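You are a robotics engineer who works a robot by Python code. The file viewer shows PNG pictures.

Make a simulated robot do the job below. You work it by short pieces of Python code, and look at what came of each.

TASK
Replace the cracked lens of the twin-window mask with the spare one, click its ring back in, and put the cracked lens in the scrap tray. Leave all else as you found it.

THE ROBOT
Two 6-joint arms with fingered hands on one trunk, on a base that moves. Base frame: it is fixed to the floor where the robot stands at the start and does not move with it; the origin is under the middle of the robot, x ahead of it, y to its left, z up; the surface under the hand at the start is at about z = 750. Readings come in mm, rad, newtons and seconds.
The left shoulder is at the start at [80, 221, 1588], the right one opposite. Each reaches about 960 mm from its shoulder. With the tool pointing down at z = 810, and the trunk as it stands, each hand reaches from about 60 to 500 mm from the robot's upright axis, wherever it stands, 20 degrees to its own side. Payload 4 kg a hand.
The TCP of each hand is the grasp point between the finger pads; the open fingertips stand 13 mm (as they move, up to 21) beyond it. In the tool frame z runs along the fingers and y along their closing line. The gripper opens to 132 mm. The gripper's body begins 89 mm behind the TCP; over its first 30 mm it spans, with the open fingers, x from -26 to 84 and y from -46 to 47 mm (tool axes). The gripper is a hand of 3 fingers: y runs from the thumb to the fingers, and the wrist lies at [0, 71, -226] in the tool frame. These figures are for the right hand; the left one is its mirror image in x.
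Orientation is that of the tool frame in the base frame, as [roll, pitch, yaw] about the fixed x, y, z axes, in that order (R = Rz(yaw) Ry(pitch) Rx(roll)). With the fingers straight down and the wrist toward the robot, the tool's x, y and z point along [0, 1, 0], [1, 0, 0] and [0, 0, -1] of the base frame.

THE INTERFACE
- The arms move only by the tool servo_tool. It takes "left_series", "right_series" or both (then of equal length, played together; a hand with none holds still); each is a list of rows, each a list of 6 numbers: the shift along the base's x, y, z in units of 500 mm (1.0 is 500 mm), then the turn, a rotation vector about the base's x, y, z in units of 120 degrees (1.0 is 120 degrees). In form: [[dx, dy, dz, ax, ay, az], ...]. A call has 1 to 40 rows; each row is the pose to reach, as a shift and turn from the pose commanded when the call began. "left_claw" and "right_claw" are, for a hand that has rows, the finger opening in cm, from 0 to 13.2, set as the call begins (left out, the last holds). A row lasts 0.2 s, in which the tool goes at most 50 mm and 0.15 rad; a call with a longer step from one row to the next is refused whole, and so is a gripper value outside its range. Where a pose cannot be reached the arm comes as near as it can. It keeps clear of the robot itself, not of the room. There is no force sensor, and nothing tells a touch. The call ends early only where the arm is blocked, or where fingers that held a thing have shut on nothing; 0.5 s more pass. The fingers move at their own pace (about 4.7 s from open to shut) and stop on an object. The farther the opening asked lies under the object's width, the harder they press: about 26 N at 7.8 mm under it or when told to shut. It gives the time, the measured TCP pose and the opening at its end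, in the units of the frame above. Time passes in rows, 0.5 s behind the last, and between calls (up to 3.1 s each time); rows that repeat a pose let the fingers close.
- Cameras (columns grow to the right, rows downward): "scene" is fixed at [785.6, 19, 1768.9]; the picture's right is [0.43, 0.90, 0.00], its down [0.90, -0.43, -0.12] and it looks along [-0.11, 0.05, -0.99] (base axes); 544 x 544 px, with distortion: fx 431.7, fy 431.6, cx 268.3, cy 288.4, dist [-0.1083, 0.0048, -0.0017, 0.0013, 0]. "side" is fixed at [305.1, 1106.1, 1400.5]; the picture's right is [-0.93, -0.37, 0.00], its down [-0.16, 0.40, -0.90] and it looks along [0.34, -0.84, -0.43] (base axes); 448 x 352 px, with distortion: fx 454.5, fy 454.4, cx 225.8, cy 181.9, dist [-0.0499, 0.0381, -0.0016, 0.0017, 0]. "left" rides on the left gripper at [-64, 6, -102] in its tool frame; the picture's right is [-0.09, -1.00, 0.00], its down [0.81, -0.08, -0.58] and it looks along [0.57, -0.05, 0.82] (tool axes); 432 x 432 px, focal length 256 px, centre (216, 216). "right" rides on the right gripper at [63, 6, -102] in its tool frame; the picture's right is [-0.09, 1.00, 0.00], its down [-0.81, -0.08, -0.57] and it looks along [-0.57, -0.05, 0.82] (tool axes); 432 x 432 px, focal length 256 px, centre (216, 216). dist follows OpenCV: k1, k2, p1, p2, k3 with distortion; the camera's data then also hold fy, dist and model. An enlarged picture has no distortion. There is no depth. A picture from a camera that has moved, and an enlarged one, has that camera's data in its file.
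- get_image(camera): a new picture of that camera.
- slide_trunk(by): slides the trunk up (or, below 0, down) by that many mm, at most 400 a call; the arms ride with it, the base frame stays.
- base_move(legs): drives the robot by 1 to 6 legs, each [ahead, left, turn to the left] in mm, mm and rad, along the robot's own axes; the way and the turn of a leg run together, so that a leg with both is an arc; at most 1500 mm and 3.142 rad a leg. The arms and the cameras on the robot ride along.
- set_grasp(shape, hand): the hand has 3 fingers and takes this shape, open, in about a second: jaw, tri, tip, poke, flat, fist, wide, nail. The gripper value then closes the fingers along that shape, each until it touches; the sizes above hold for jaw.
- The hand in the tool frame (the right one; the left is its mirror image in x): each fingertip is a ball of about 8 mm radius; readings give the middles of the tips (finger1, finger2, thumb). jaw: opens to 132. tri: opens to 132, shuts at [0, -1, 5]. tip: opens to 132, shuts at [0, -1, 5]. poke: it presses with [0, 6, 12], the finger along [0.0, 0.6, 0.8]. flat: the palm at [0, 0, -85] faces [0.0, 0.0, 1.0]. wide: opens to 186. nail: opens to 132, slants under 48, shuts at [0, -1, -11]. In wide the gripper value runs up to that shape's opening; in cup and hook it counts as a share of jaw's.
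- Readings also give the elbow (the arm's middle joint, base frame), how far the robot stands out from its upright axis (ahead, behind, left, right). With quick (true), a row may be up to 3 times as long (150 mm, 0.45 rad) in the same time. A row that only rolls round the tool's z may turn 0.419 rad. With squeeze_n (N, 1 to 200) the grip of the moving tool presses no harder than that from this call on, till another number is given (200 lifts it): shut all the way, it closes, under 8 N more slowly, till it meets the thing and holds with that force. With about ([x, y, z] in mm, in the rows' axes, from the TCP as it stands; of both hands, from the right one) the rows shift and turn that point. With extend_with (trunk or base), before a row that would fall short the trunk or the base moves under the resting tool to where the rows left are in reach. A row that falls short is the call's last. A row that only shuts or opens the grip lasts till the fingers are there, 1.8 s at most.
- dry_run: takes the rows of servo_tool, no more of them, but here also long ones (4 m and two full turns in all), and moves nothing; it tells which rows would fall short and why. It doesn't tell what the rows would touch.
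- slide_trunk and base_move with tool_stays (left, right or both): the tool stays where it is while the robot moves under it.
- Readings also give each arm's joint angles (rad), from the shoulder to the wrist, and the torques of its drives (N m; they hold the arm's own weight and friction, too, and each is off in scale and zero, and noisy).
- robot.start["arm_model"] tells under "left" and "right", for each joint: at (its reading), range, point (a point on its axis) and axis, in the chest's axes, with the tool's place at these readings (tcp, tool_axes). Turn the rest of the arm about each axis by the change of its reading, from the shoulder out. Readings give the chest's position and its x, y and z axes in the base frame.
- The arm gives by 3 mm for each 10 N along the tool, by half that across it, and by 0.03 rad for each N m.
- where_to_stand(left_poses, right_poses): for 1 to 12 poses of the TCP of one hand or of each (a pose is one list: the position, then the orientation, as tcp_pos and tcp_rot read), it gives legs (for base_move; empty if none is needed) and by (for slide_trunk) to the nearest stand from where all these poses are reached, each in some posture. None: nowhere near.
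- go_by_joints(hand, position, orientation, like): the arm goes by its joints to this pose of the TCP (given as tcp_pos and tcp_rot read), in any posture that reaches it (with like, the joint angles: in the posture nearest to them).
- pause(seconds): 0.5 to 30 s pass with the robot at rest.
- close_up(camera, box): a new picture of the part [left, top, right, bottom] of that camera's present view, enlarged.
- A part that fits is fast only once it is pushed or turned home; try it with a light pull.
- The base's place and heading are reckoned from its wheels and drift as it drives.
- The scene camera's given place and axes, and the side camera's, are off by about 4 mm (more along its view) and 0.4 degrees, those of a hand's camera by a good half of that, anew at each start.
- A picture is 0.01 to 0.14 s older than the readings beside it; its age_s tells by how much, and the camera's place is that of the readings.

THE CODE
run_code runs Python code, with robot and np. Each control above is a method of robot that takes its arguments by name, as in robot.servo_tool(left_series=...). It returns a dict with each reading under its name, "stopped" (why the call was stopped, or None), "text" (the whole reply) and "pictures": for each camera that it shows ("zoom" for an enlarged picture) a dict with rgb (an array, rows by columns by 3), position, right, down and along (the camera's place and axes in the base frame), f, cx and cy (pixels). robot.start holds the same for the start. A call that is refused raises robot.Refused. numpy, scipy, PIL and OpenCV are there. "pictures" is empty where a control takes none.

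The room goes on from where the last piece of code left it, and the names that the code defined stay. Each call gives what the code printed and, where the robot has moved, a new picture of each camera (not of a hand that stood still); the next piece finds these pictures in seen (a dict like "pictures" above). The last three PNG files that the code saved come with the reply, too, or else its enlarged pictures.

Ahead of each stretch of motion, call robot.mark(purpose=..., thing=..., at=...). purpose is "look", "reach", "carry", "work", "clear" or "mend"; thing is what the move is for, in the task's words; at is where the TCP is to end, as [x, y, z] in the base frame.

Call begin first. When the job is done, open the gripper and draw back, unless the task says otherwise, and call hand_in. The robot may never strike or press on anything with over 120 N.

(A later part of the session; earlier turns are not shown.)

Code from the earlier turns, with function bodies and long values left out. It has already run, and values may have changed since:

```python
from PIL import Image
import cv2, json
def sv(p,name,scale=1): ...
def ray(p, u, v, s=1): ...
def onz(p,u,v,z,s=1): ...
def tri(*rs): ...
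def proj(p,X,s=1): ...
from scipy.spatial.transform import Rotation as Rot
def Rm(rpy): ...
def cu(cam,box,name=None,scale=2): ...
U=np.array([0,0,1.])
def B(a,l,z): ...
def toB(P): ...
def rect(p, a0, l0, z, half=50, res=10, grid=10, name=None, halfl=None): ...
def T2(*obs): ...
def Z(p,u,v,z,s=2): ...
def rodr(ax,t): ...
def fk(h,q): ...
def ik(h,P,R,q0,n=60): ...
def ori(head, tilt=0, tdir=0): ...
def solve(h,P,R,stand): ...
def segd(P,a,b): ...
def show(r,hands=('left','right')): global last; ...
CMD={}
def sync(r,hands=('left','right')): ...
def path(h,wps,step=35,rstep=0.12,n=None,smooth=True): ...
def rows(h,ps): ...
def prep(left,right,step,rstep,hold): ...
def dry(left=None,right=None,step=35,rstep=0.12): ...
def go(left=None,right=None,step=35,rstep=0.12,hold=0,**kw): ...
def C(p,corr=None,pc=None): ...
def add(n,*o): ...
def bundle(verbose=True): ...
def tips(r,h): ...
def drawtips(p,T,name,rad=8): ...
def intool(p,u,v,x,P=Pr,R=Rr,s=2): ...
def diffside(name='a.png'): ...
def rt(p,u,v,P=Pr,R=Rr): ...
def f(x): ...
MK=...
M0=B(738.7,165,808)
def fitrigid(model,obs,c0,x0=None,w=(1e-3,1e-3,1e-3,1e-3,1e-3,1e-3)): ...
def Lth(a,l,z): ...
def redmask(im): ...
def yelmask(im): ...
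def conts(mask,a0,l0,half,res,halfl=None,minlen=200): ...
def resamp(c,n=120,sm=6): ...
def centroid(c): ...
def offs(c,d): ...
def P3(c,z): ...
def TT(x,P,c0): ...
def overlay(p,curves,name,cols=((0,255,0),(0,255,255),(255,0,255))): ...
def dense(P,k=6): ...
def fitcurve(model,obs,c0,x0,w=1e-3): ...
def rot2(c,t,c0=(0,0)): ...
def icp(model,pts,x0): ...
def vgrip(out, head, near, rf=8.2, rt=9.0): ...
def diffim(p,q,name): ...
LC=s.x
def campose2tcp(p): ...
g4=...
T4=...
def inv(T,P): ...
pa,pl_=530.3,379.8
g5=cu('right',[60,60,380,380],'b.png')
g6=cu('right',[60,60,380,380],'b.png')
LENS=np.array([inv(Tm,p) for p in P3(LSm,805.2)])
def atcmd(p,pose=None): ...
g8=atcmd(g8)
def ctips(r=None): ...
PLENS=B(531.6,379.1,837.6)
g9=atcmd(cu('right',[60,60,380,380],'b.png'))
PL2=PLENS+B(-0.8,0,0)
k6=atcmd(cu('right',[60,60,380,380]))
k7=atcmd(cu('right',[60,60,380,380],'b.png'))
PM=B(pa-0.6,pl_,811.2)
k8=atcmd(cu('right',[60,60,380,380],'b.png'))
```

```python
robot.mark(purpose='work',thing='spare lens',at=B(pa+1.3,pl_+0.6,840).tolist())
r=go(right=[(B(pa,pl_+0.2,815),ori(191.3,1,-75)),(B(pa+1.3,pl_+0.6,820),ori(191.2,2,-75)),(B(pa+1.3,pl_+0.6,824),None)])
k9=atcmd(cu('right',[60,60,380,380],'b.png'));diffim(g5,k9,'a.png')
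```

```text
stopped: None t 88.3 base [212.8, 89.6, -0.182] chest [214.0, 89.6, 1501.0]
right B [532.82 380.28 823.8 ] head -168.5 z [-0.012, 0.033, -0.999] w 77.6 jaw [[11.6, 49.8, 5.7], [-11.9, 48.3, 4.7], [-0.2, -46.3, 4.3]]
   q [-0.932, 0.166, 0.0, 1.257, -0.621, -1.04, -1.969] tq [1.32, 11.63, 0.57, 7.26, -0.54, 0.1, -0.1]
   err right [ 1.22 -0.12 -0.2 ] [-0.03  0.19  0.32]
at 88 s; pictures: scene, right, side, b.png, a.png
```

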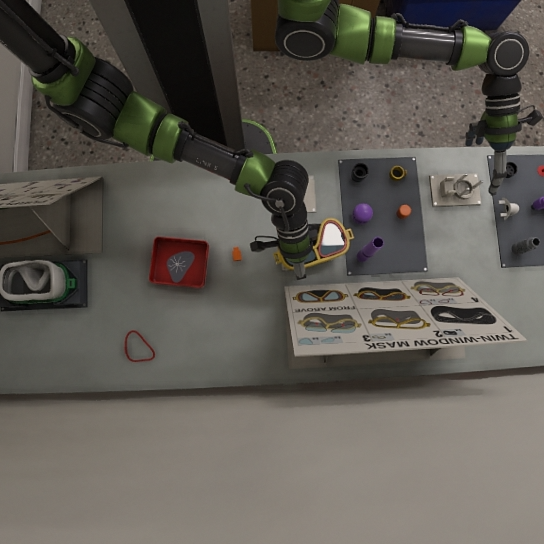

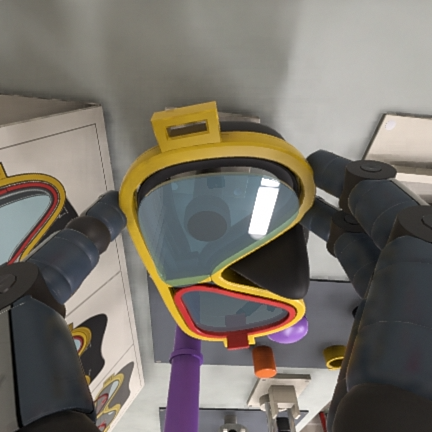

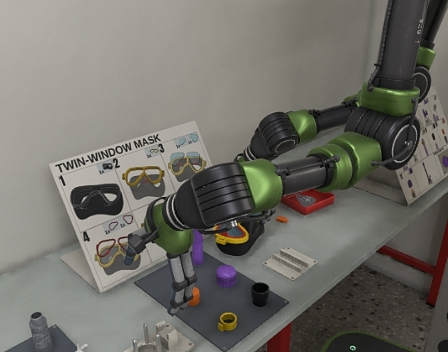

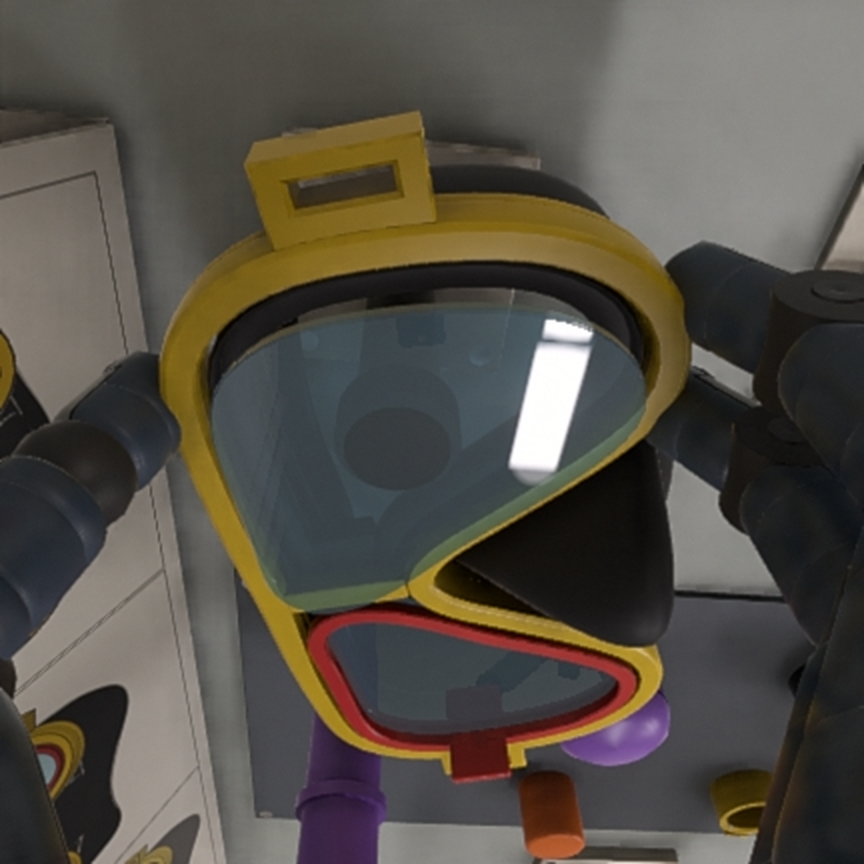

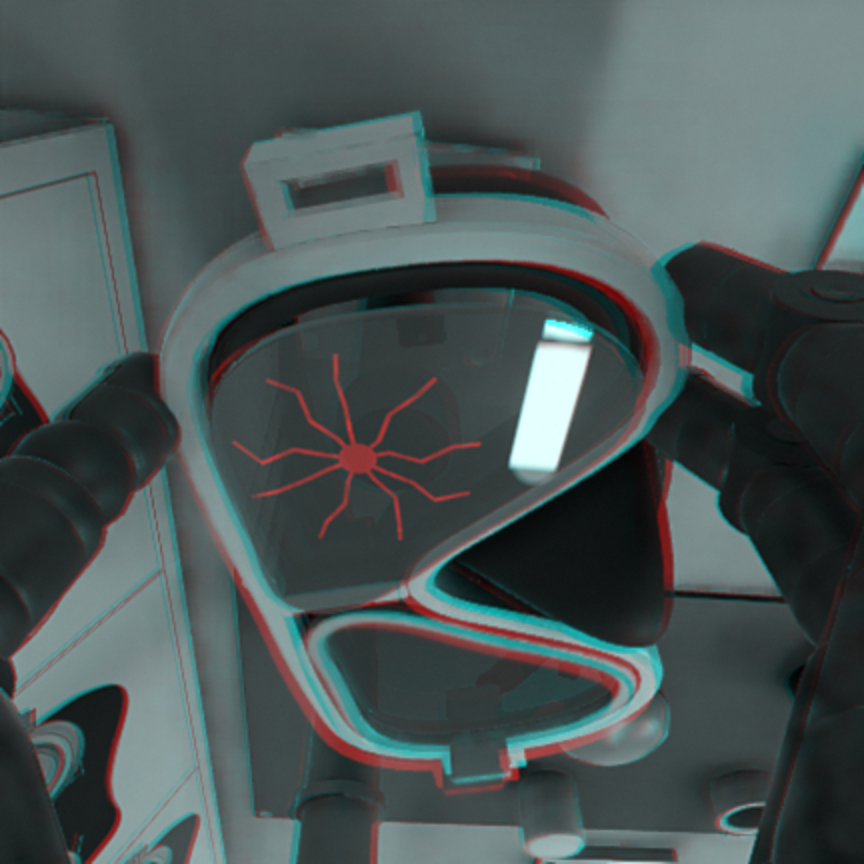

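```python
Rp4=ori(191.3,4.2,-75);qa,ql=pa+1.1,pl_+0.6
r=go(right=[(B(qa,ql,z),Rp4) for z in (826,828.5,831,833.5,836.5,840)])
k10=atcmd(cu('right',[60,60,380,380],'b.png'));diffim(g4,k10,'a.png')
cu('left',[190,330,310,432],'c.png');
```

```text
stopped: None t 90.1 base [212.8, 89.6, -0.182] chest [214.0, 89.6, 1501.0]
right B [530.78 381.27 838.5 ] head -168.5 z [-0.022, 0.068, -0.997] w 77.6 jaw [[11.6, 49.8, 5.7], [-11.9, 48.3, 4.7], [-0.2, -46.3, 4.3]]
   q [-0.922, 0.138, 0.0, 1.337, -0.585, -1.051, -1.997] tq [0.65, 12.11, 0.53, 7.4, -0.55, 0.15, -0.1]
   err right [-0.62  0.87 -1.5 ] [-0.15  0.14  0.18]
at 90 s; pictures: scene, right, side, b.png, a.png, c.png
```

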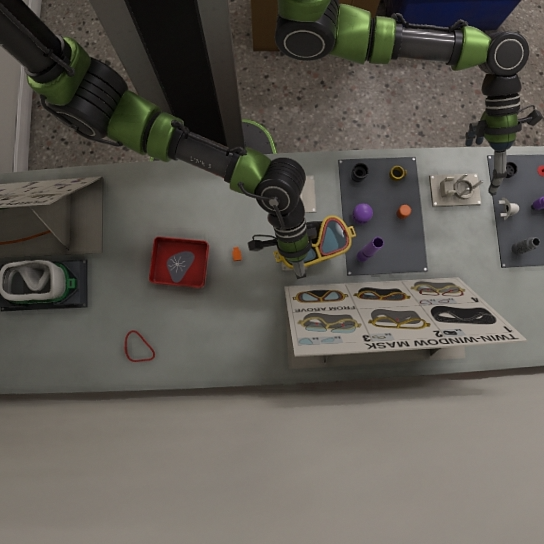

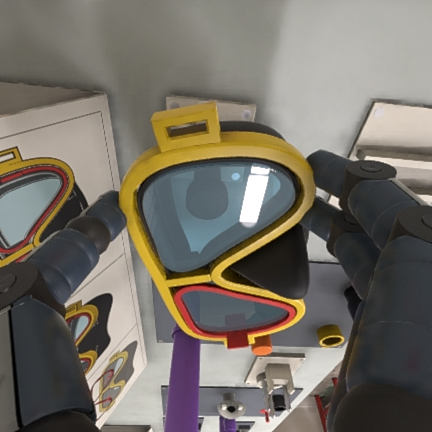

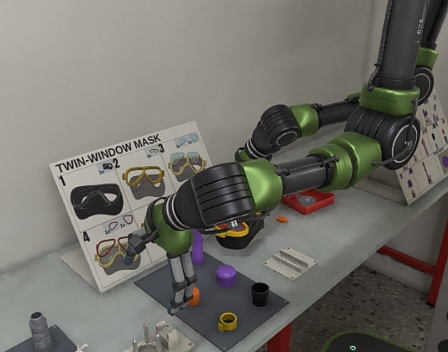

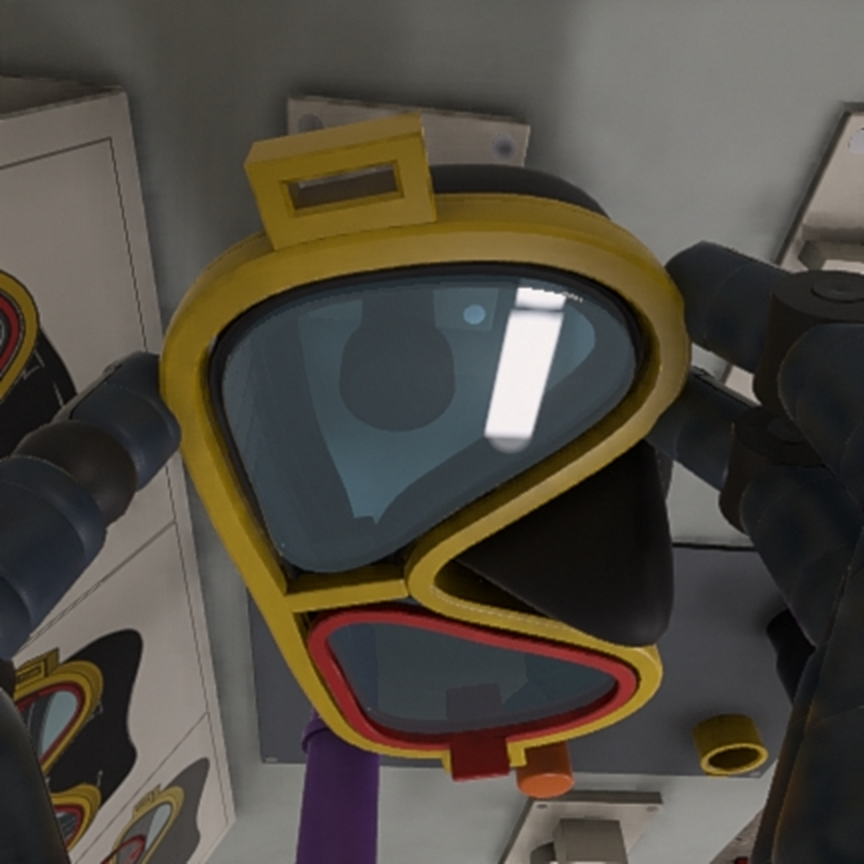

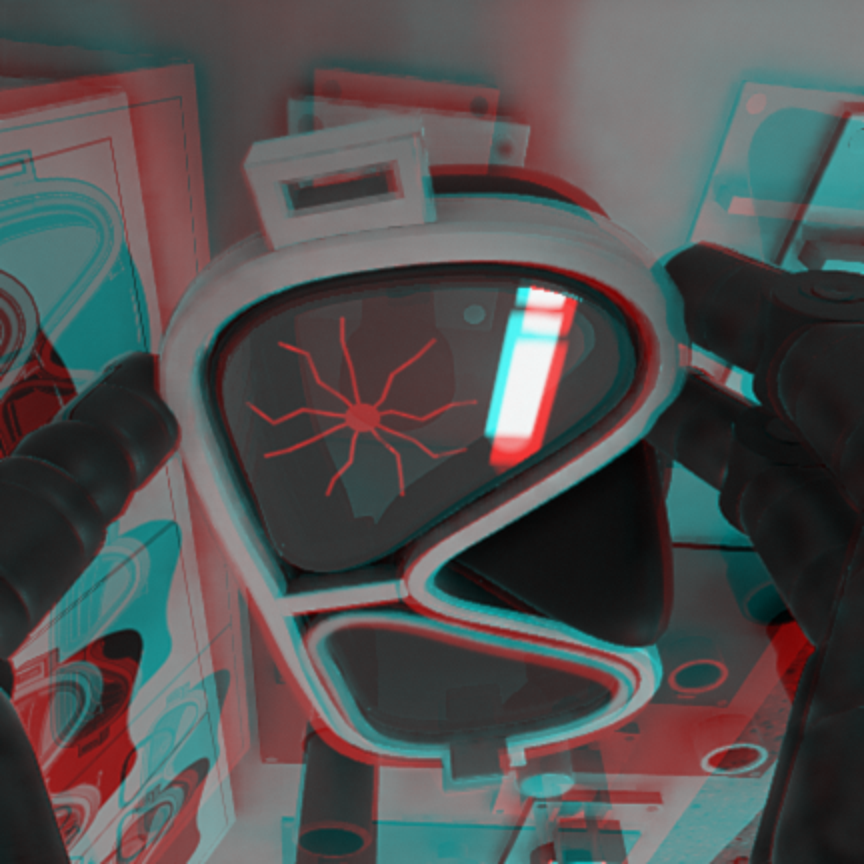

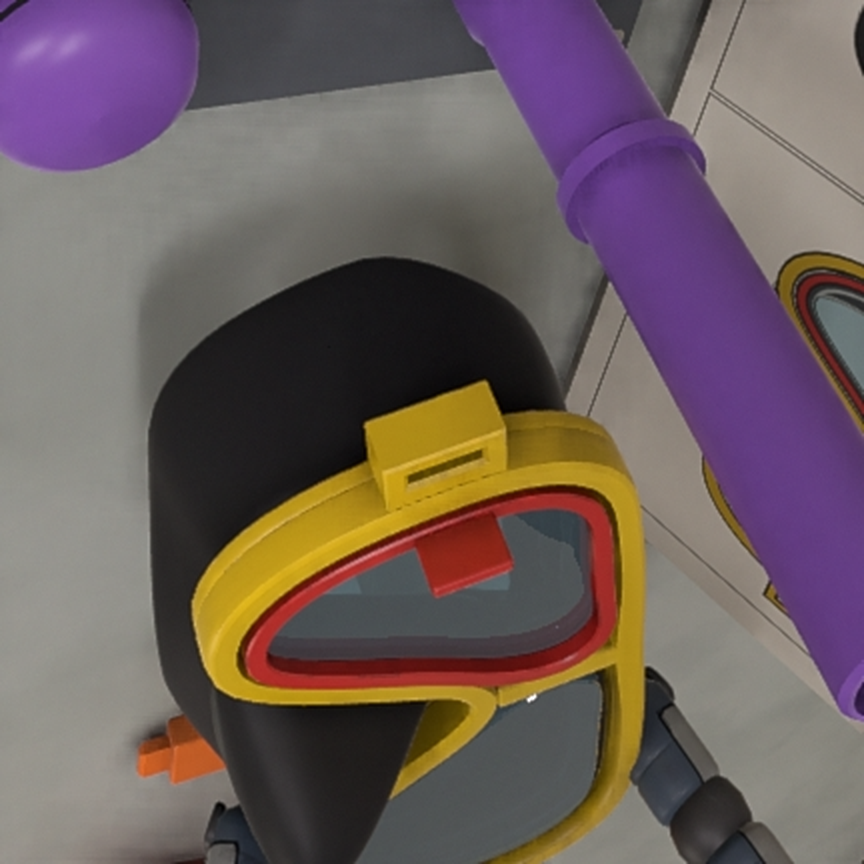

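```python
def bright(p,name,g=0.6):
    im=cv2.resize(np.asarray(p['rgb']).astype(np.uint8),None,fx=2,fy=2,interpolation=cv2.INTER_CUBIC)
    Image.fromarray((255*(im/255.)**g).astype(np.uint8)).save(name)
m4=cu('scene',[270,200,360,290]);bright(m4,'a.png')
k11=atcmd(cu('right',[110,95,330,315]));bright(k11,'b.png')
l12=cu('left',[215,360,295,432]);bright(l12,'c.png')
```

```text
at 90 s; pictures: a.png, b.png, c.png
```

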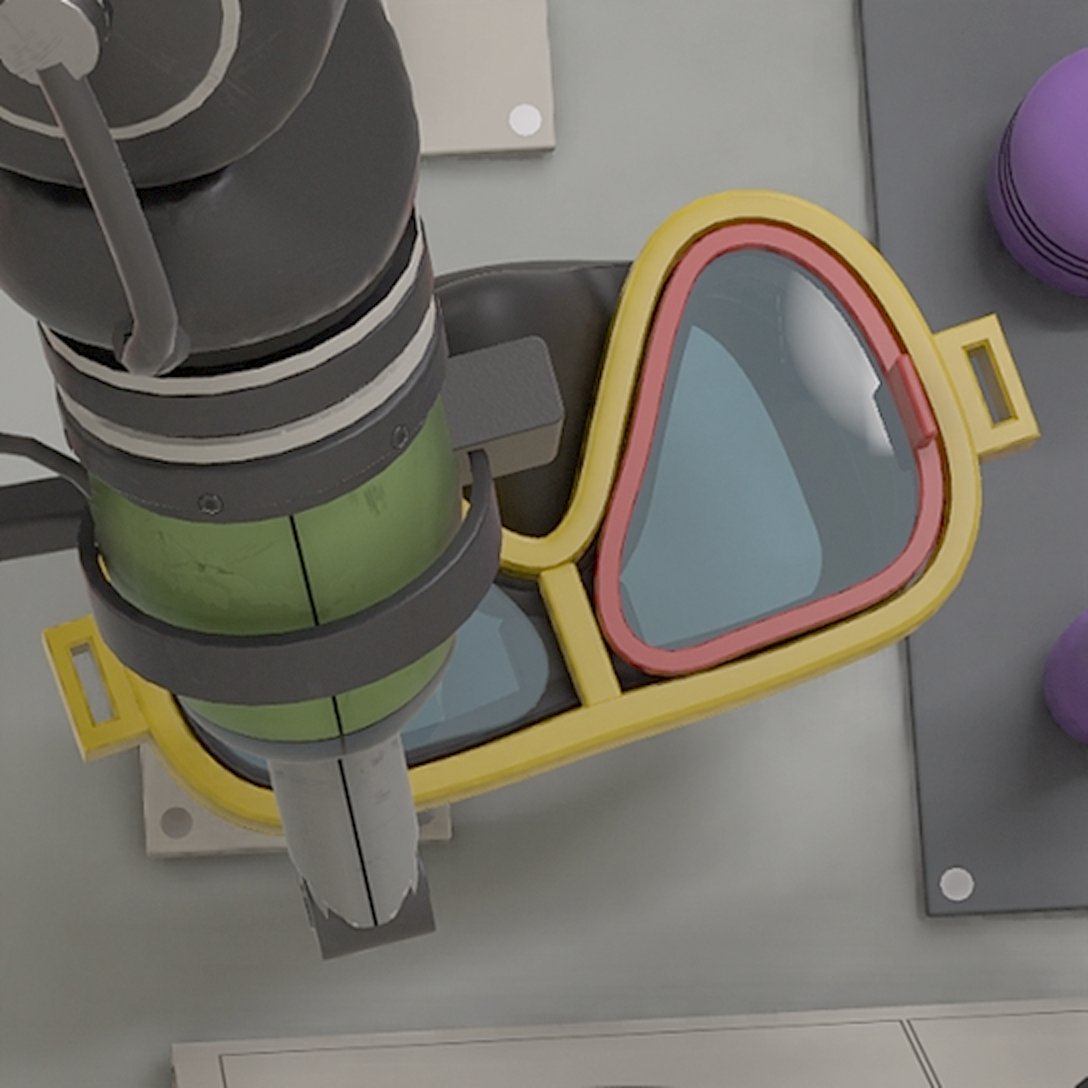

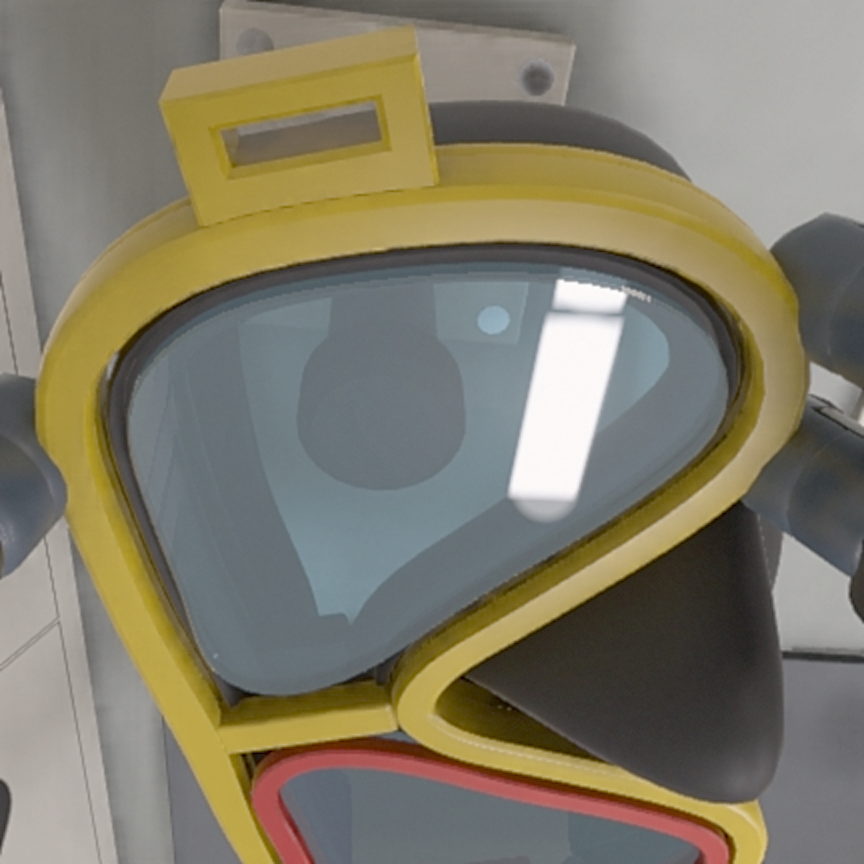

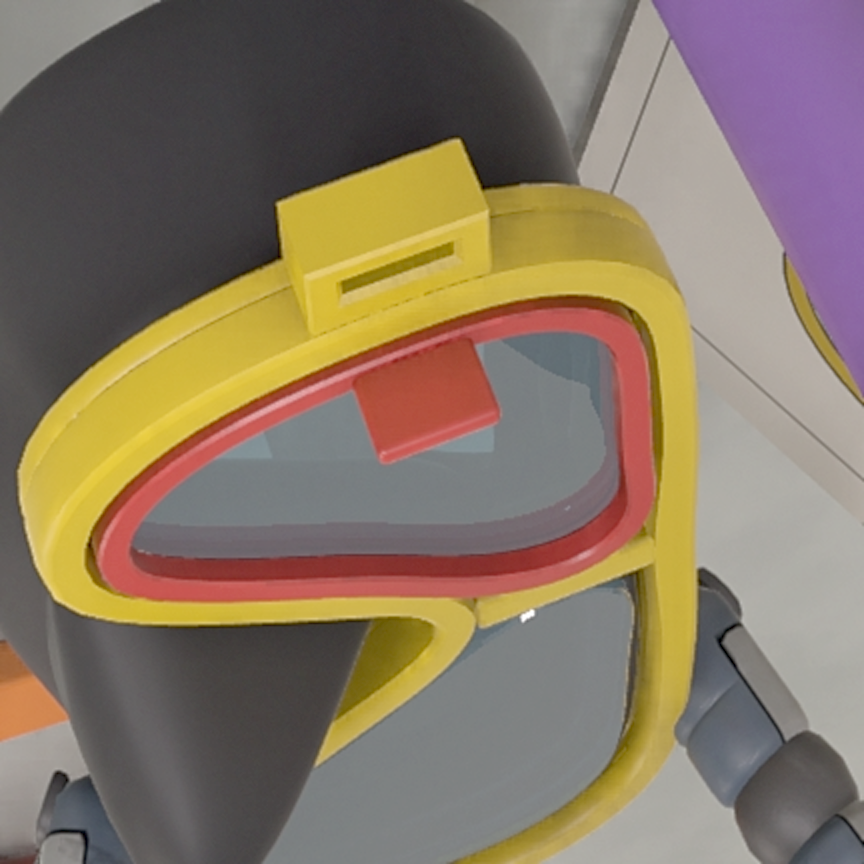

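```python
T5=fitrigid(MK,[('bk3',k11,419,50),('bk4',k11,159,104),('br1',k11,391,704),('tabg1',k10,507,777),('tabg2',k10,455,780),('bk1',k10,526,767),('bk2',k10,445,773),('bk1',m4,996,313),('bk2',m4,1041,435),('bk3',m4,41,630),('bk4',m4,83,752),('br1',m4,541,572)],M0,x0=[-220,260,35,0,0,15])
c5=T5(LC);L5=T5(LENS)
ptsR=[(130,420),(150,360),(230,303),(350,272),(480,262),(600,272),(690,320),(728,390),(690,455),(560,545),(430,635),(340,686),(280,695),(215,670),(165,545)]
ptsS=[(548,660),(535,630),(505,597),(535,700),(500,725),(450,742)]
x=fitcurve(L5,[(k11,ptsR),(m4,ptsS)],c5,[.1,.1,1,0.1,0.1,.1],np.array([1e-3,1e-3,1e-3,.05,.05,1e-3]))
overlay(k11,[L5,TT(x,L5,c5)],'a.png');overlay(m4,[L5,TT(x,L5,c5)],'b.png');overlay(g4,[T4(LENS)],'c.png')
```

```text
shift [-218.25  263.85   34.34] rot [-0.49  2.44 15.73] res [0.63 0.46 0.15 0.59 0.74 0.3  0.93 0.75 0.49 0.15 0.16 0.93]
[-0.24  0.07  1.2   2.07 -2.72  0.19] [0.32 0.25 0.14 0.18 0.06 0.12 0.75 0.06 0.18 0.3  0.46 0.08 0.27 0.33 0.05 0.05 0.18 0.29 0.43 0.13 0.5 ]
at 90 s; pictures: a.png, b.png, c.png
```

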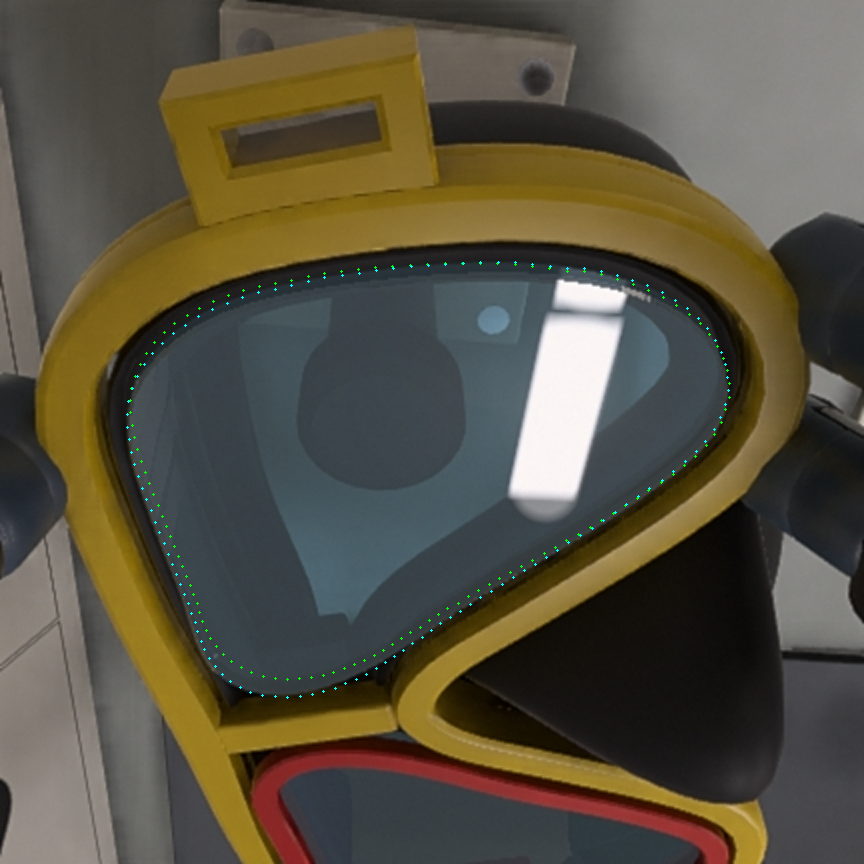

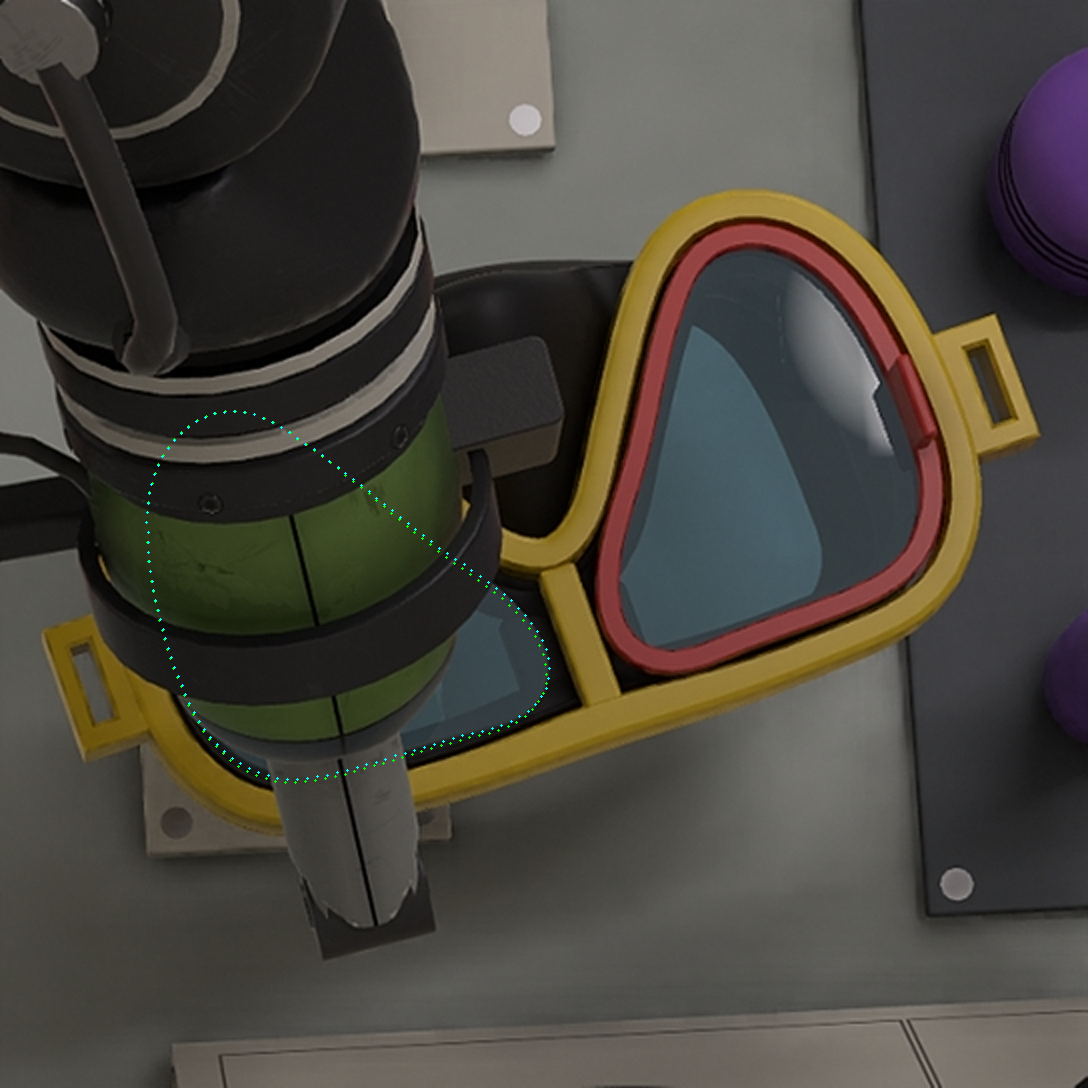

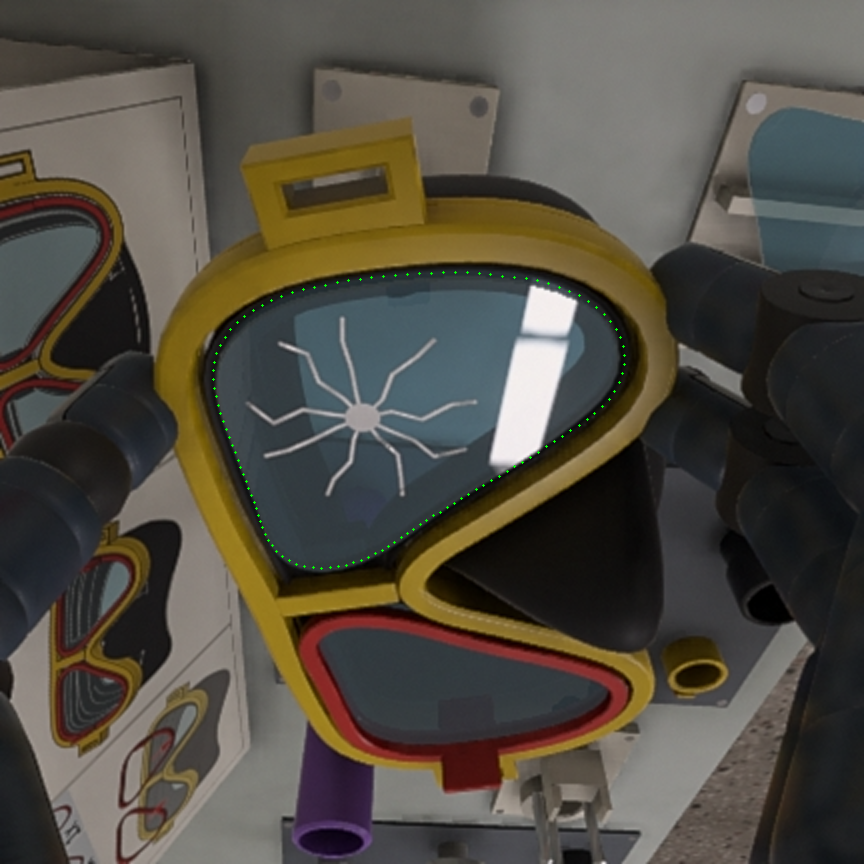

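```python
Rm5=Rot.from_rotvec(B(*np.radians([-0.3,1.8,15.6]))).as_matrix()
Rh=Rm5.T@Rp4;Ph=inv(T5,CMD['right'][0]);print(toB(Ph),toB(Rh[:,2]).round(3))
ha,hl=toB(Ph)[:2]+[0.8,0]
Rmid=Rot.from_rotvec(U*np.radians(8)).as_matrix()@Rh
wr=[(B(qa,ql,852),None),(B(qa,ql,904),None),(B(qa+6,ql-20,906),None),(B(590,215,906),Rmid),(B(700,125,880),Rh),(B(ha,hl,835),Rh),(B(ha,hl,816),None),(B(ha,hl,810),None),(B(ha,hl,807),None)]
t=dry(right=wr,step=28)
if t.startswith('every row'):
    robot.mark(purpose='carry',thing='twin-window mask',at=B(ha,hl,807).tolist())
    r=go(right=wr,step=28)
    k12=atcmd(cu('right',[110,95,330,315],'b.png'));diffim(k11,k12,'a.png')
    m5=cu('scene',[105,305,195,395],'c.png')
```

```text
[736.2  115.4  805.42] [ 0.03  0.07 -1.  ]
every row is in reach
right fingertips at the last pose, as now bent (base frame): [[675.0, -166.0, 800.0], [688.0, -145.0, 802.0], [767.0, -199.0, 804.0]]
stopped: None t 94.9 base [212.8, 89.6, -0.182] chest [213.8, 88.6, 1501.9]
right B [737.48 115.44 806.8 ] head 176.0 z [0.024, 0.079, -0.997] w 77.5 jaw [[11.6, 49.8, 5.7], [-11.9, 48.3, 4.7], [-0.2, -46.3, 4.3]]
   q [-0.141, 0.086, 0.0, 1.3, -0.333, -0.717, -2.513] tq [1.16, 10.44, 0.64, 7.04, -0.39, 0.52, -0.02]
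   err right [ 0.48  0.04 -0.2 ] [0.3  0.46 0.26]
at 95 s; pictures: scene, right, side, b.png, a.png, c.png
```

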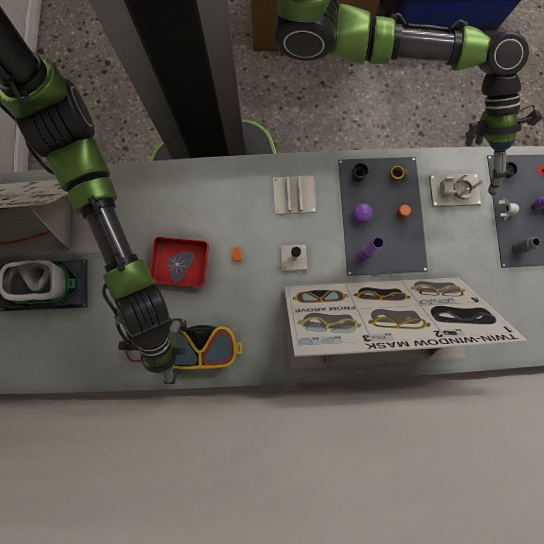

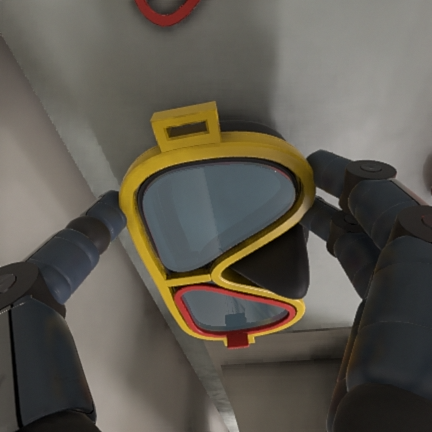

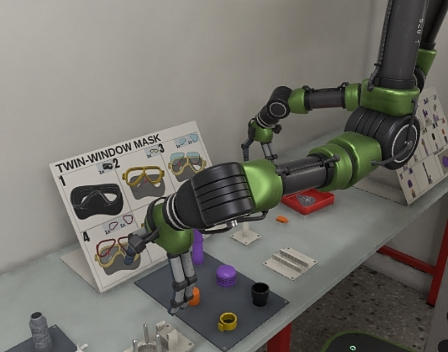

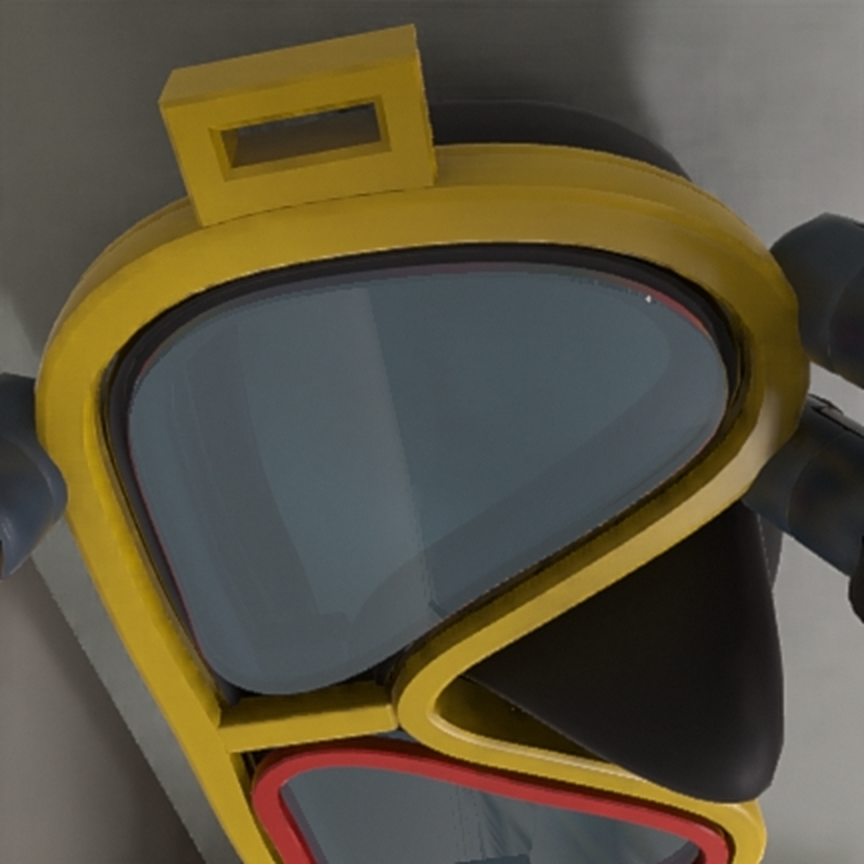

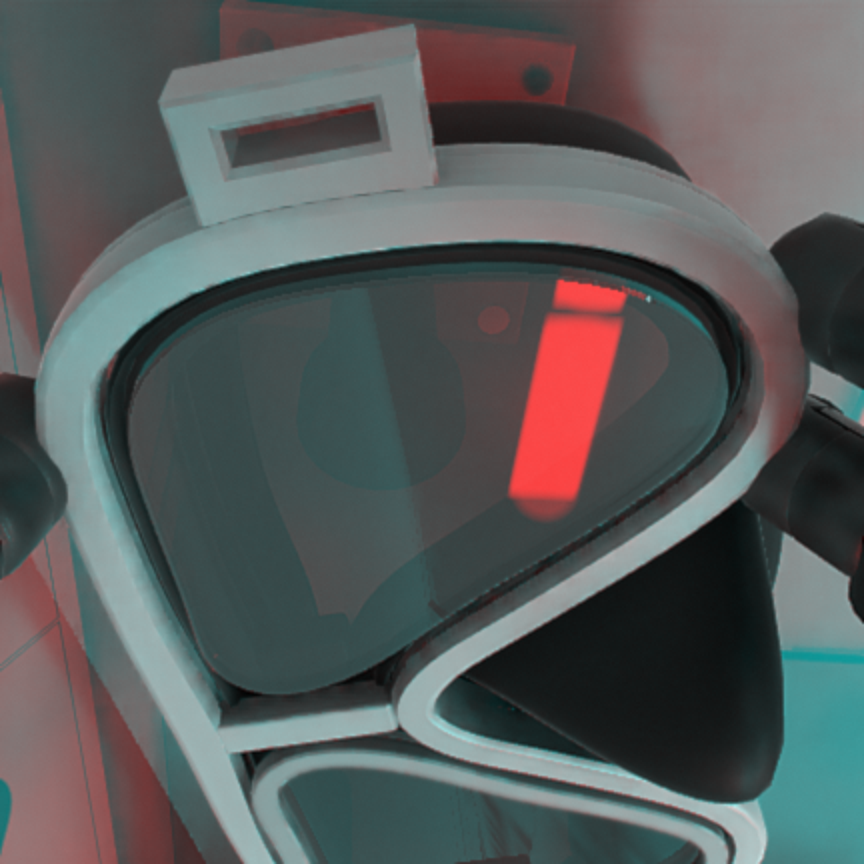

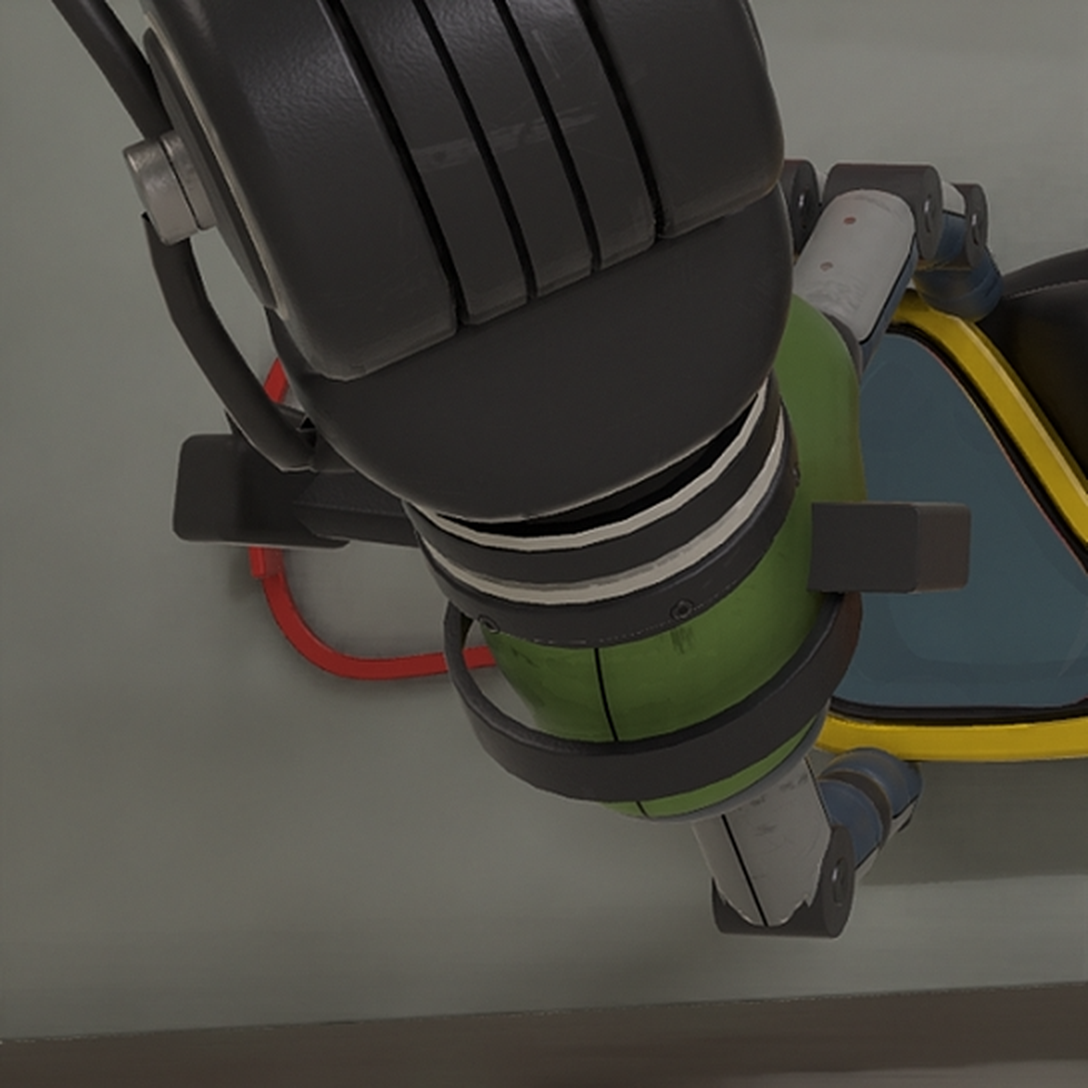

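```python
robot.mark(purpose='clear',thing='twin-window mask',at=B(ha,hl,832).tolist())
r=go(right=[(B(ha,hl,806.2),None),(B(ha,hl,806.21),None),(B(ha,hl,806.22),None),(B(ha,hl,806.23),None),(B(ha,hl,806.3),None),(B(ha,hl,816),None),(B(ha,hl+1,832),None)],right_claw=9.6)
k13=atcmd(cu('right',[60,60,380,380],'b.png'))
m6=cu('scene',[155,305,245,395],'c.png')
```

```text
stopped: None t 97.7 base [212.8, 89.6, -0.182] chest [213.5, 88.7, 1501.9]
right B [738.78 118.8  832.  ] head 176.0 z [0.024, 0.079, -0.997] w 99.1 jaw [[11.7, 55.8, 4.9], [-11.7, 56.5, 6.0], [-0.2, -57.2, 4.7]]
   q [-0.147, 0.068, 0.0, 1.396, -0.309, -0.794, -2.543] tq [0.92, 10.3, 0.72, 7.3, -0.27, 0.29, -0.17]
   err right [1.78 2.4  0.  ] [0.3  0.46 0.26]
at 98 s; pictures: scene, right, side, b.png, c.png
```

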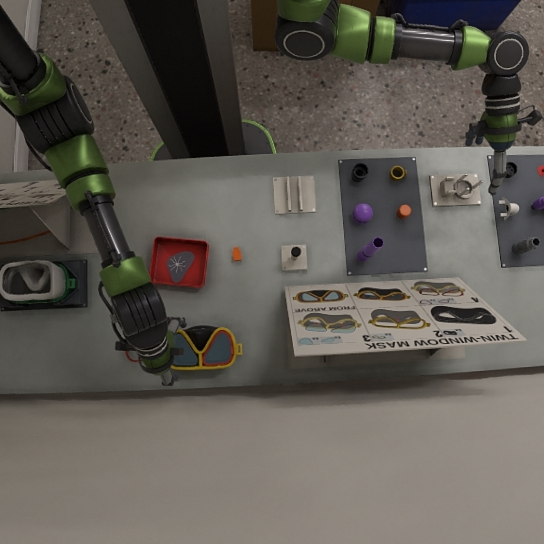

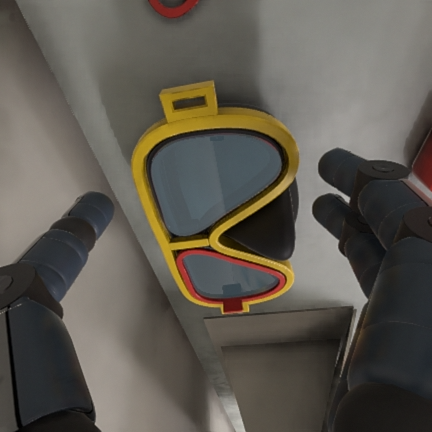

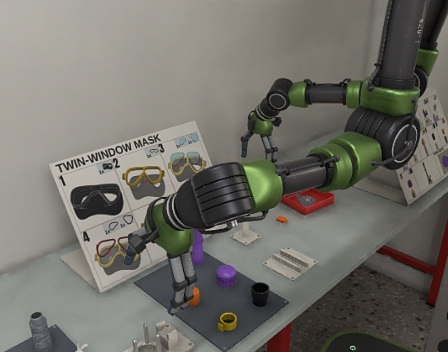

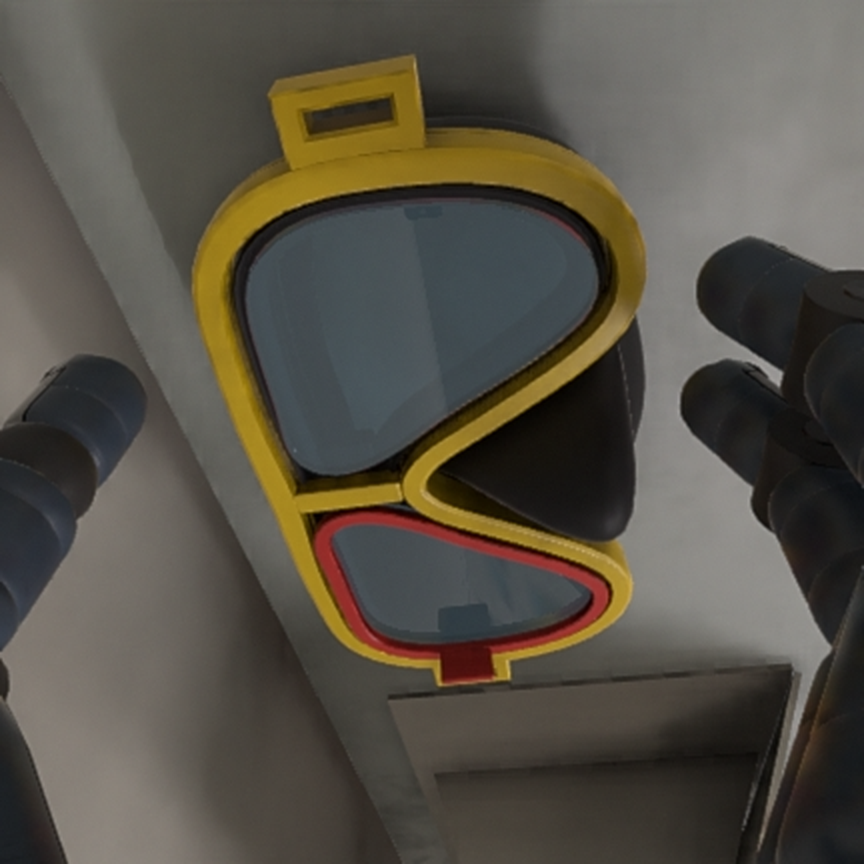

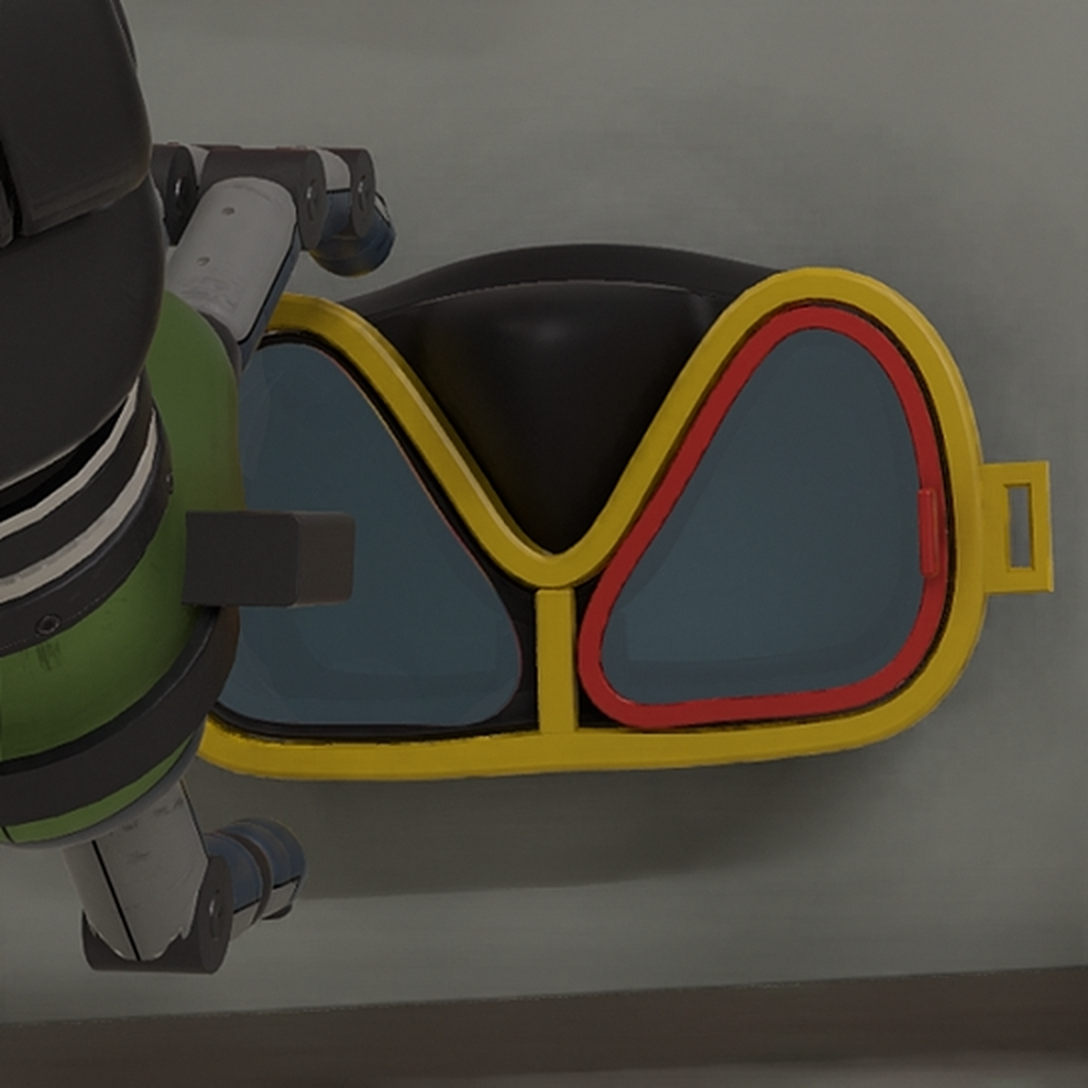

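```python
WP=np.array([1e-3,1e-3,10,10,10,1e-3])
T6=fitrigid(MK,[('bk1',m6,1048,461),('bk2',m6,1054,590),('br1',m6,536,590)],M0,w=WP)
T6r=fitrigid(MK,[(n,k13,u,v) for n,u,v in [('bk3',416,57),('bk4',267,93),('br1',401,485),('tabg1',491,679),('tabg2',443,683),('bk1',510,680),('bk2',437,685)]],M0)
lc=toB(T6(LC));print(lc,toB(T6r(LC)))
Rq=ori(176)
robot.mark(purpose='work',thing='spare lens',at=B(lc[0]+0.5,lc[1]-0.5,815.5).tolist())
r=go(right=[(B(lc[0]+0.5,lc[1]-0.5,827),Rq)],step=1.0,hold=1,right_claw=1.8)
k14=atcmd(cu('right',[60,60,380,380],'a.png'))
r=go(right=[(B(lc[0]+0.5,lc[1]-0.5,822),Rq),(B(lc[0]+0.5,lc[1]-0.5,815.3),Rq)],step=2.6)
k15=atcmd(cu('right',[60,60,380,380],'b.png'))
m7=cu('scene',[155,305,245,395],'c.png')
```

```text
shift [1.32 0.14 0.  ] rot [-0.   -0.   -0.03] res [0.06 0.04 0.02]
shift [ 2.37 -2.98  1.98] rot [-1.28  1.01 -0.49] res [0.68 0.48 0.66 0.51 0.67 0.34 0.26]
[740.71 122.22 806.3 ] [741.39 119.07 809.24]
stopped: None t 99.9 base [212.8, 89.6, -0.182] chest [213.8, 88.8, 1501.9]
right B [741.33 122.04 827.4 ] head 175.9 z [0.002, 0.003, -1.0] w 18.0 jaw [[12.2, 16.2, 4.8], [-12.3, 17.0, 5.7], [-0.1, -17.2, 3.7]]
   q [-0.187, 0.115, 0.0, 1.33, -0.398, -0.838, -2.498] tq [0.55, 11.34, 0.4, 6.91, -0.49, 0.2, -0.06]
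   err right [0.12 0.32 0.4 ] [ 0.17 -0.1  -0.07]
stopped: None t 101.4 base [212.8, 89.6, -0.182] chest [212.8, 89.8, 1503.0]
right B [742.28 122.87 819.5 ] head 176.0 z [-0.0, 0.003, -1.0] w 18.8 jaw [[12.1, 16.6, 5.1], [-12.3, 17.0, 5.7], [-0.2, -17.9, 5.0]]
   q [-0.185, 0.129, 0.0, 1.286, -0.405, -0.813, -2.485] tq [0.7, 7.91, 0.61, 3.63, 0.22, -0.03, 0.01]
   err right [1.07 1.15 4.2 ] [0.17 0.02 0.05]
at 101 s; pictures: scene, right, side, a.png, b.png, c.png
```

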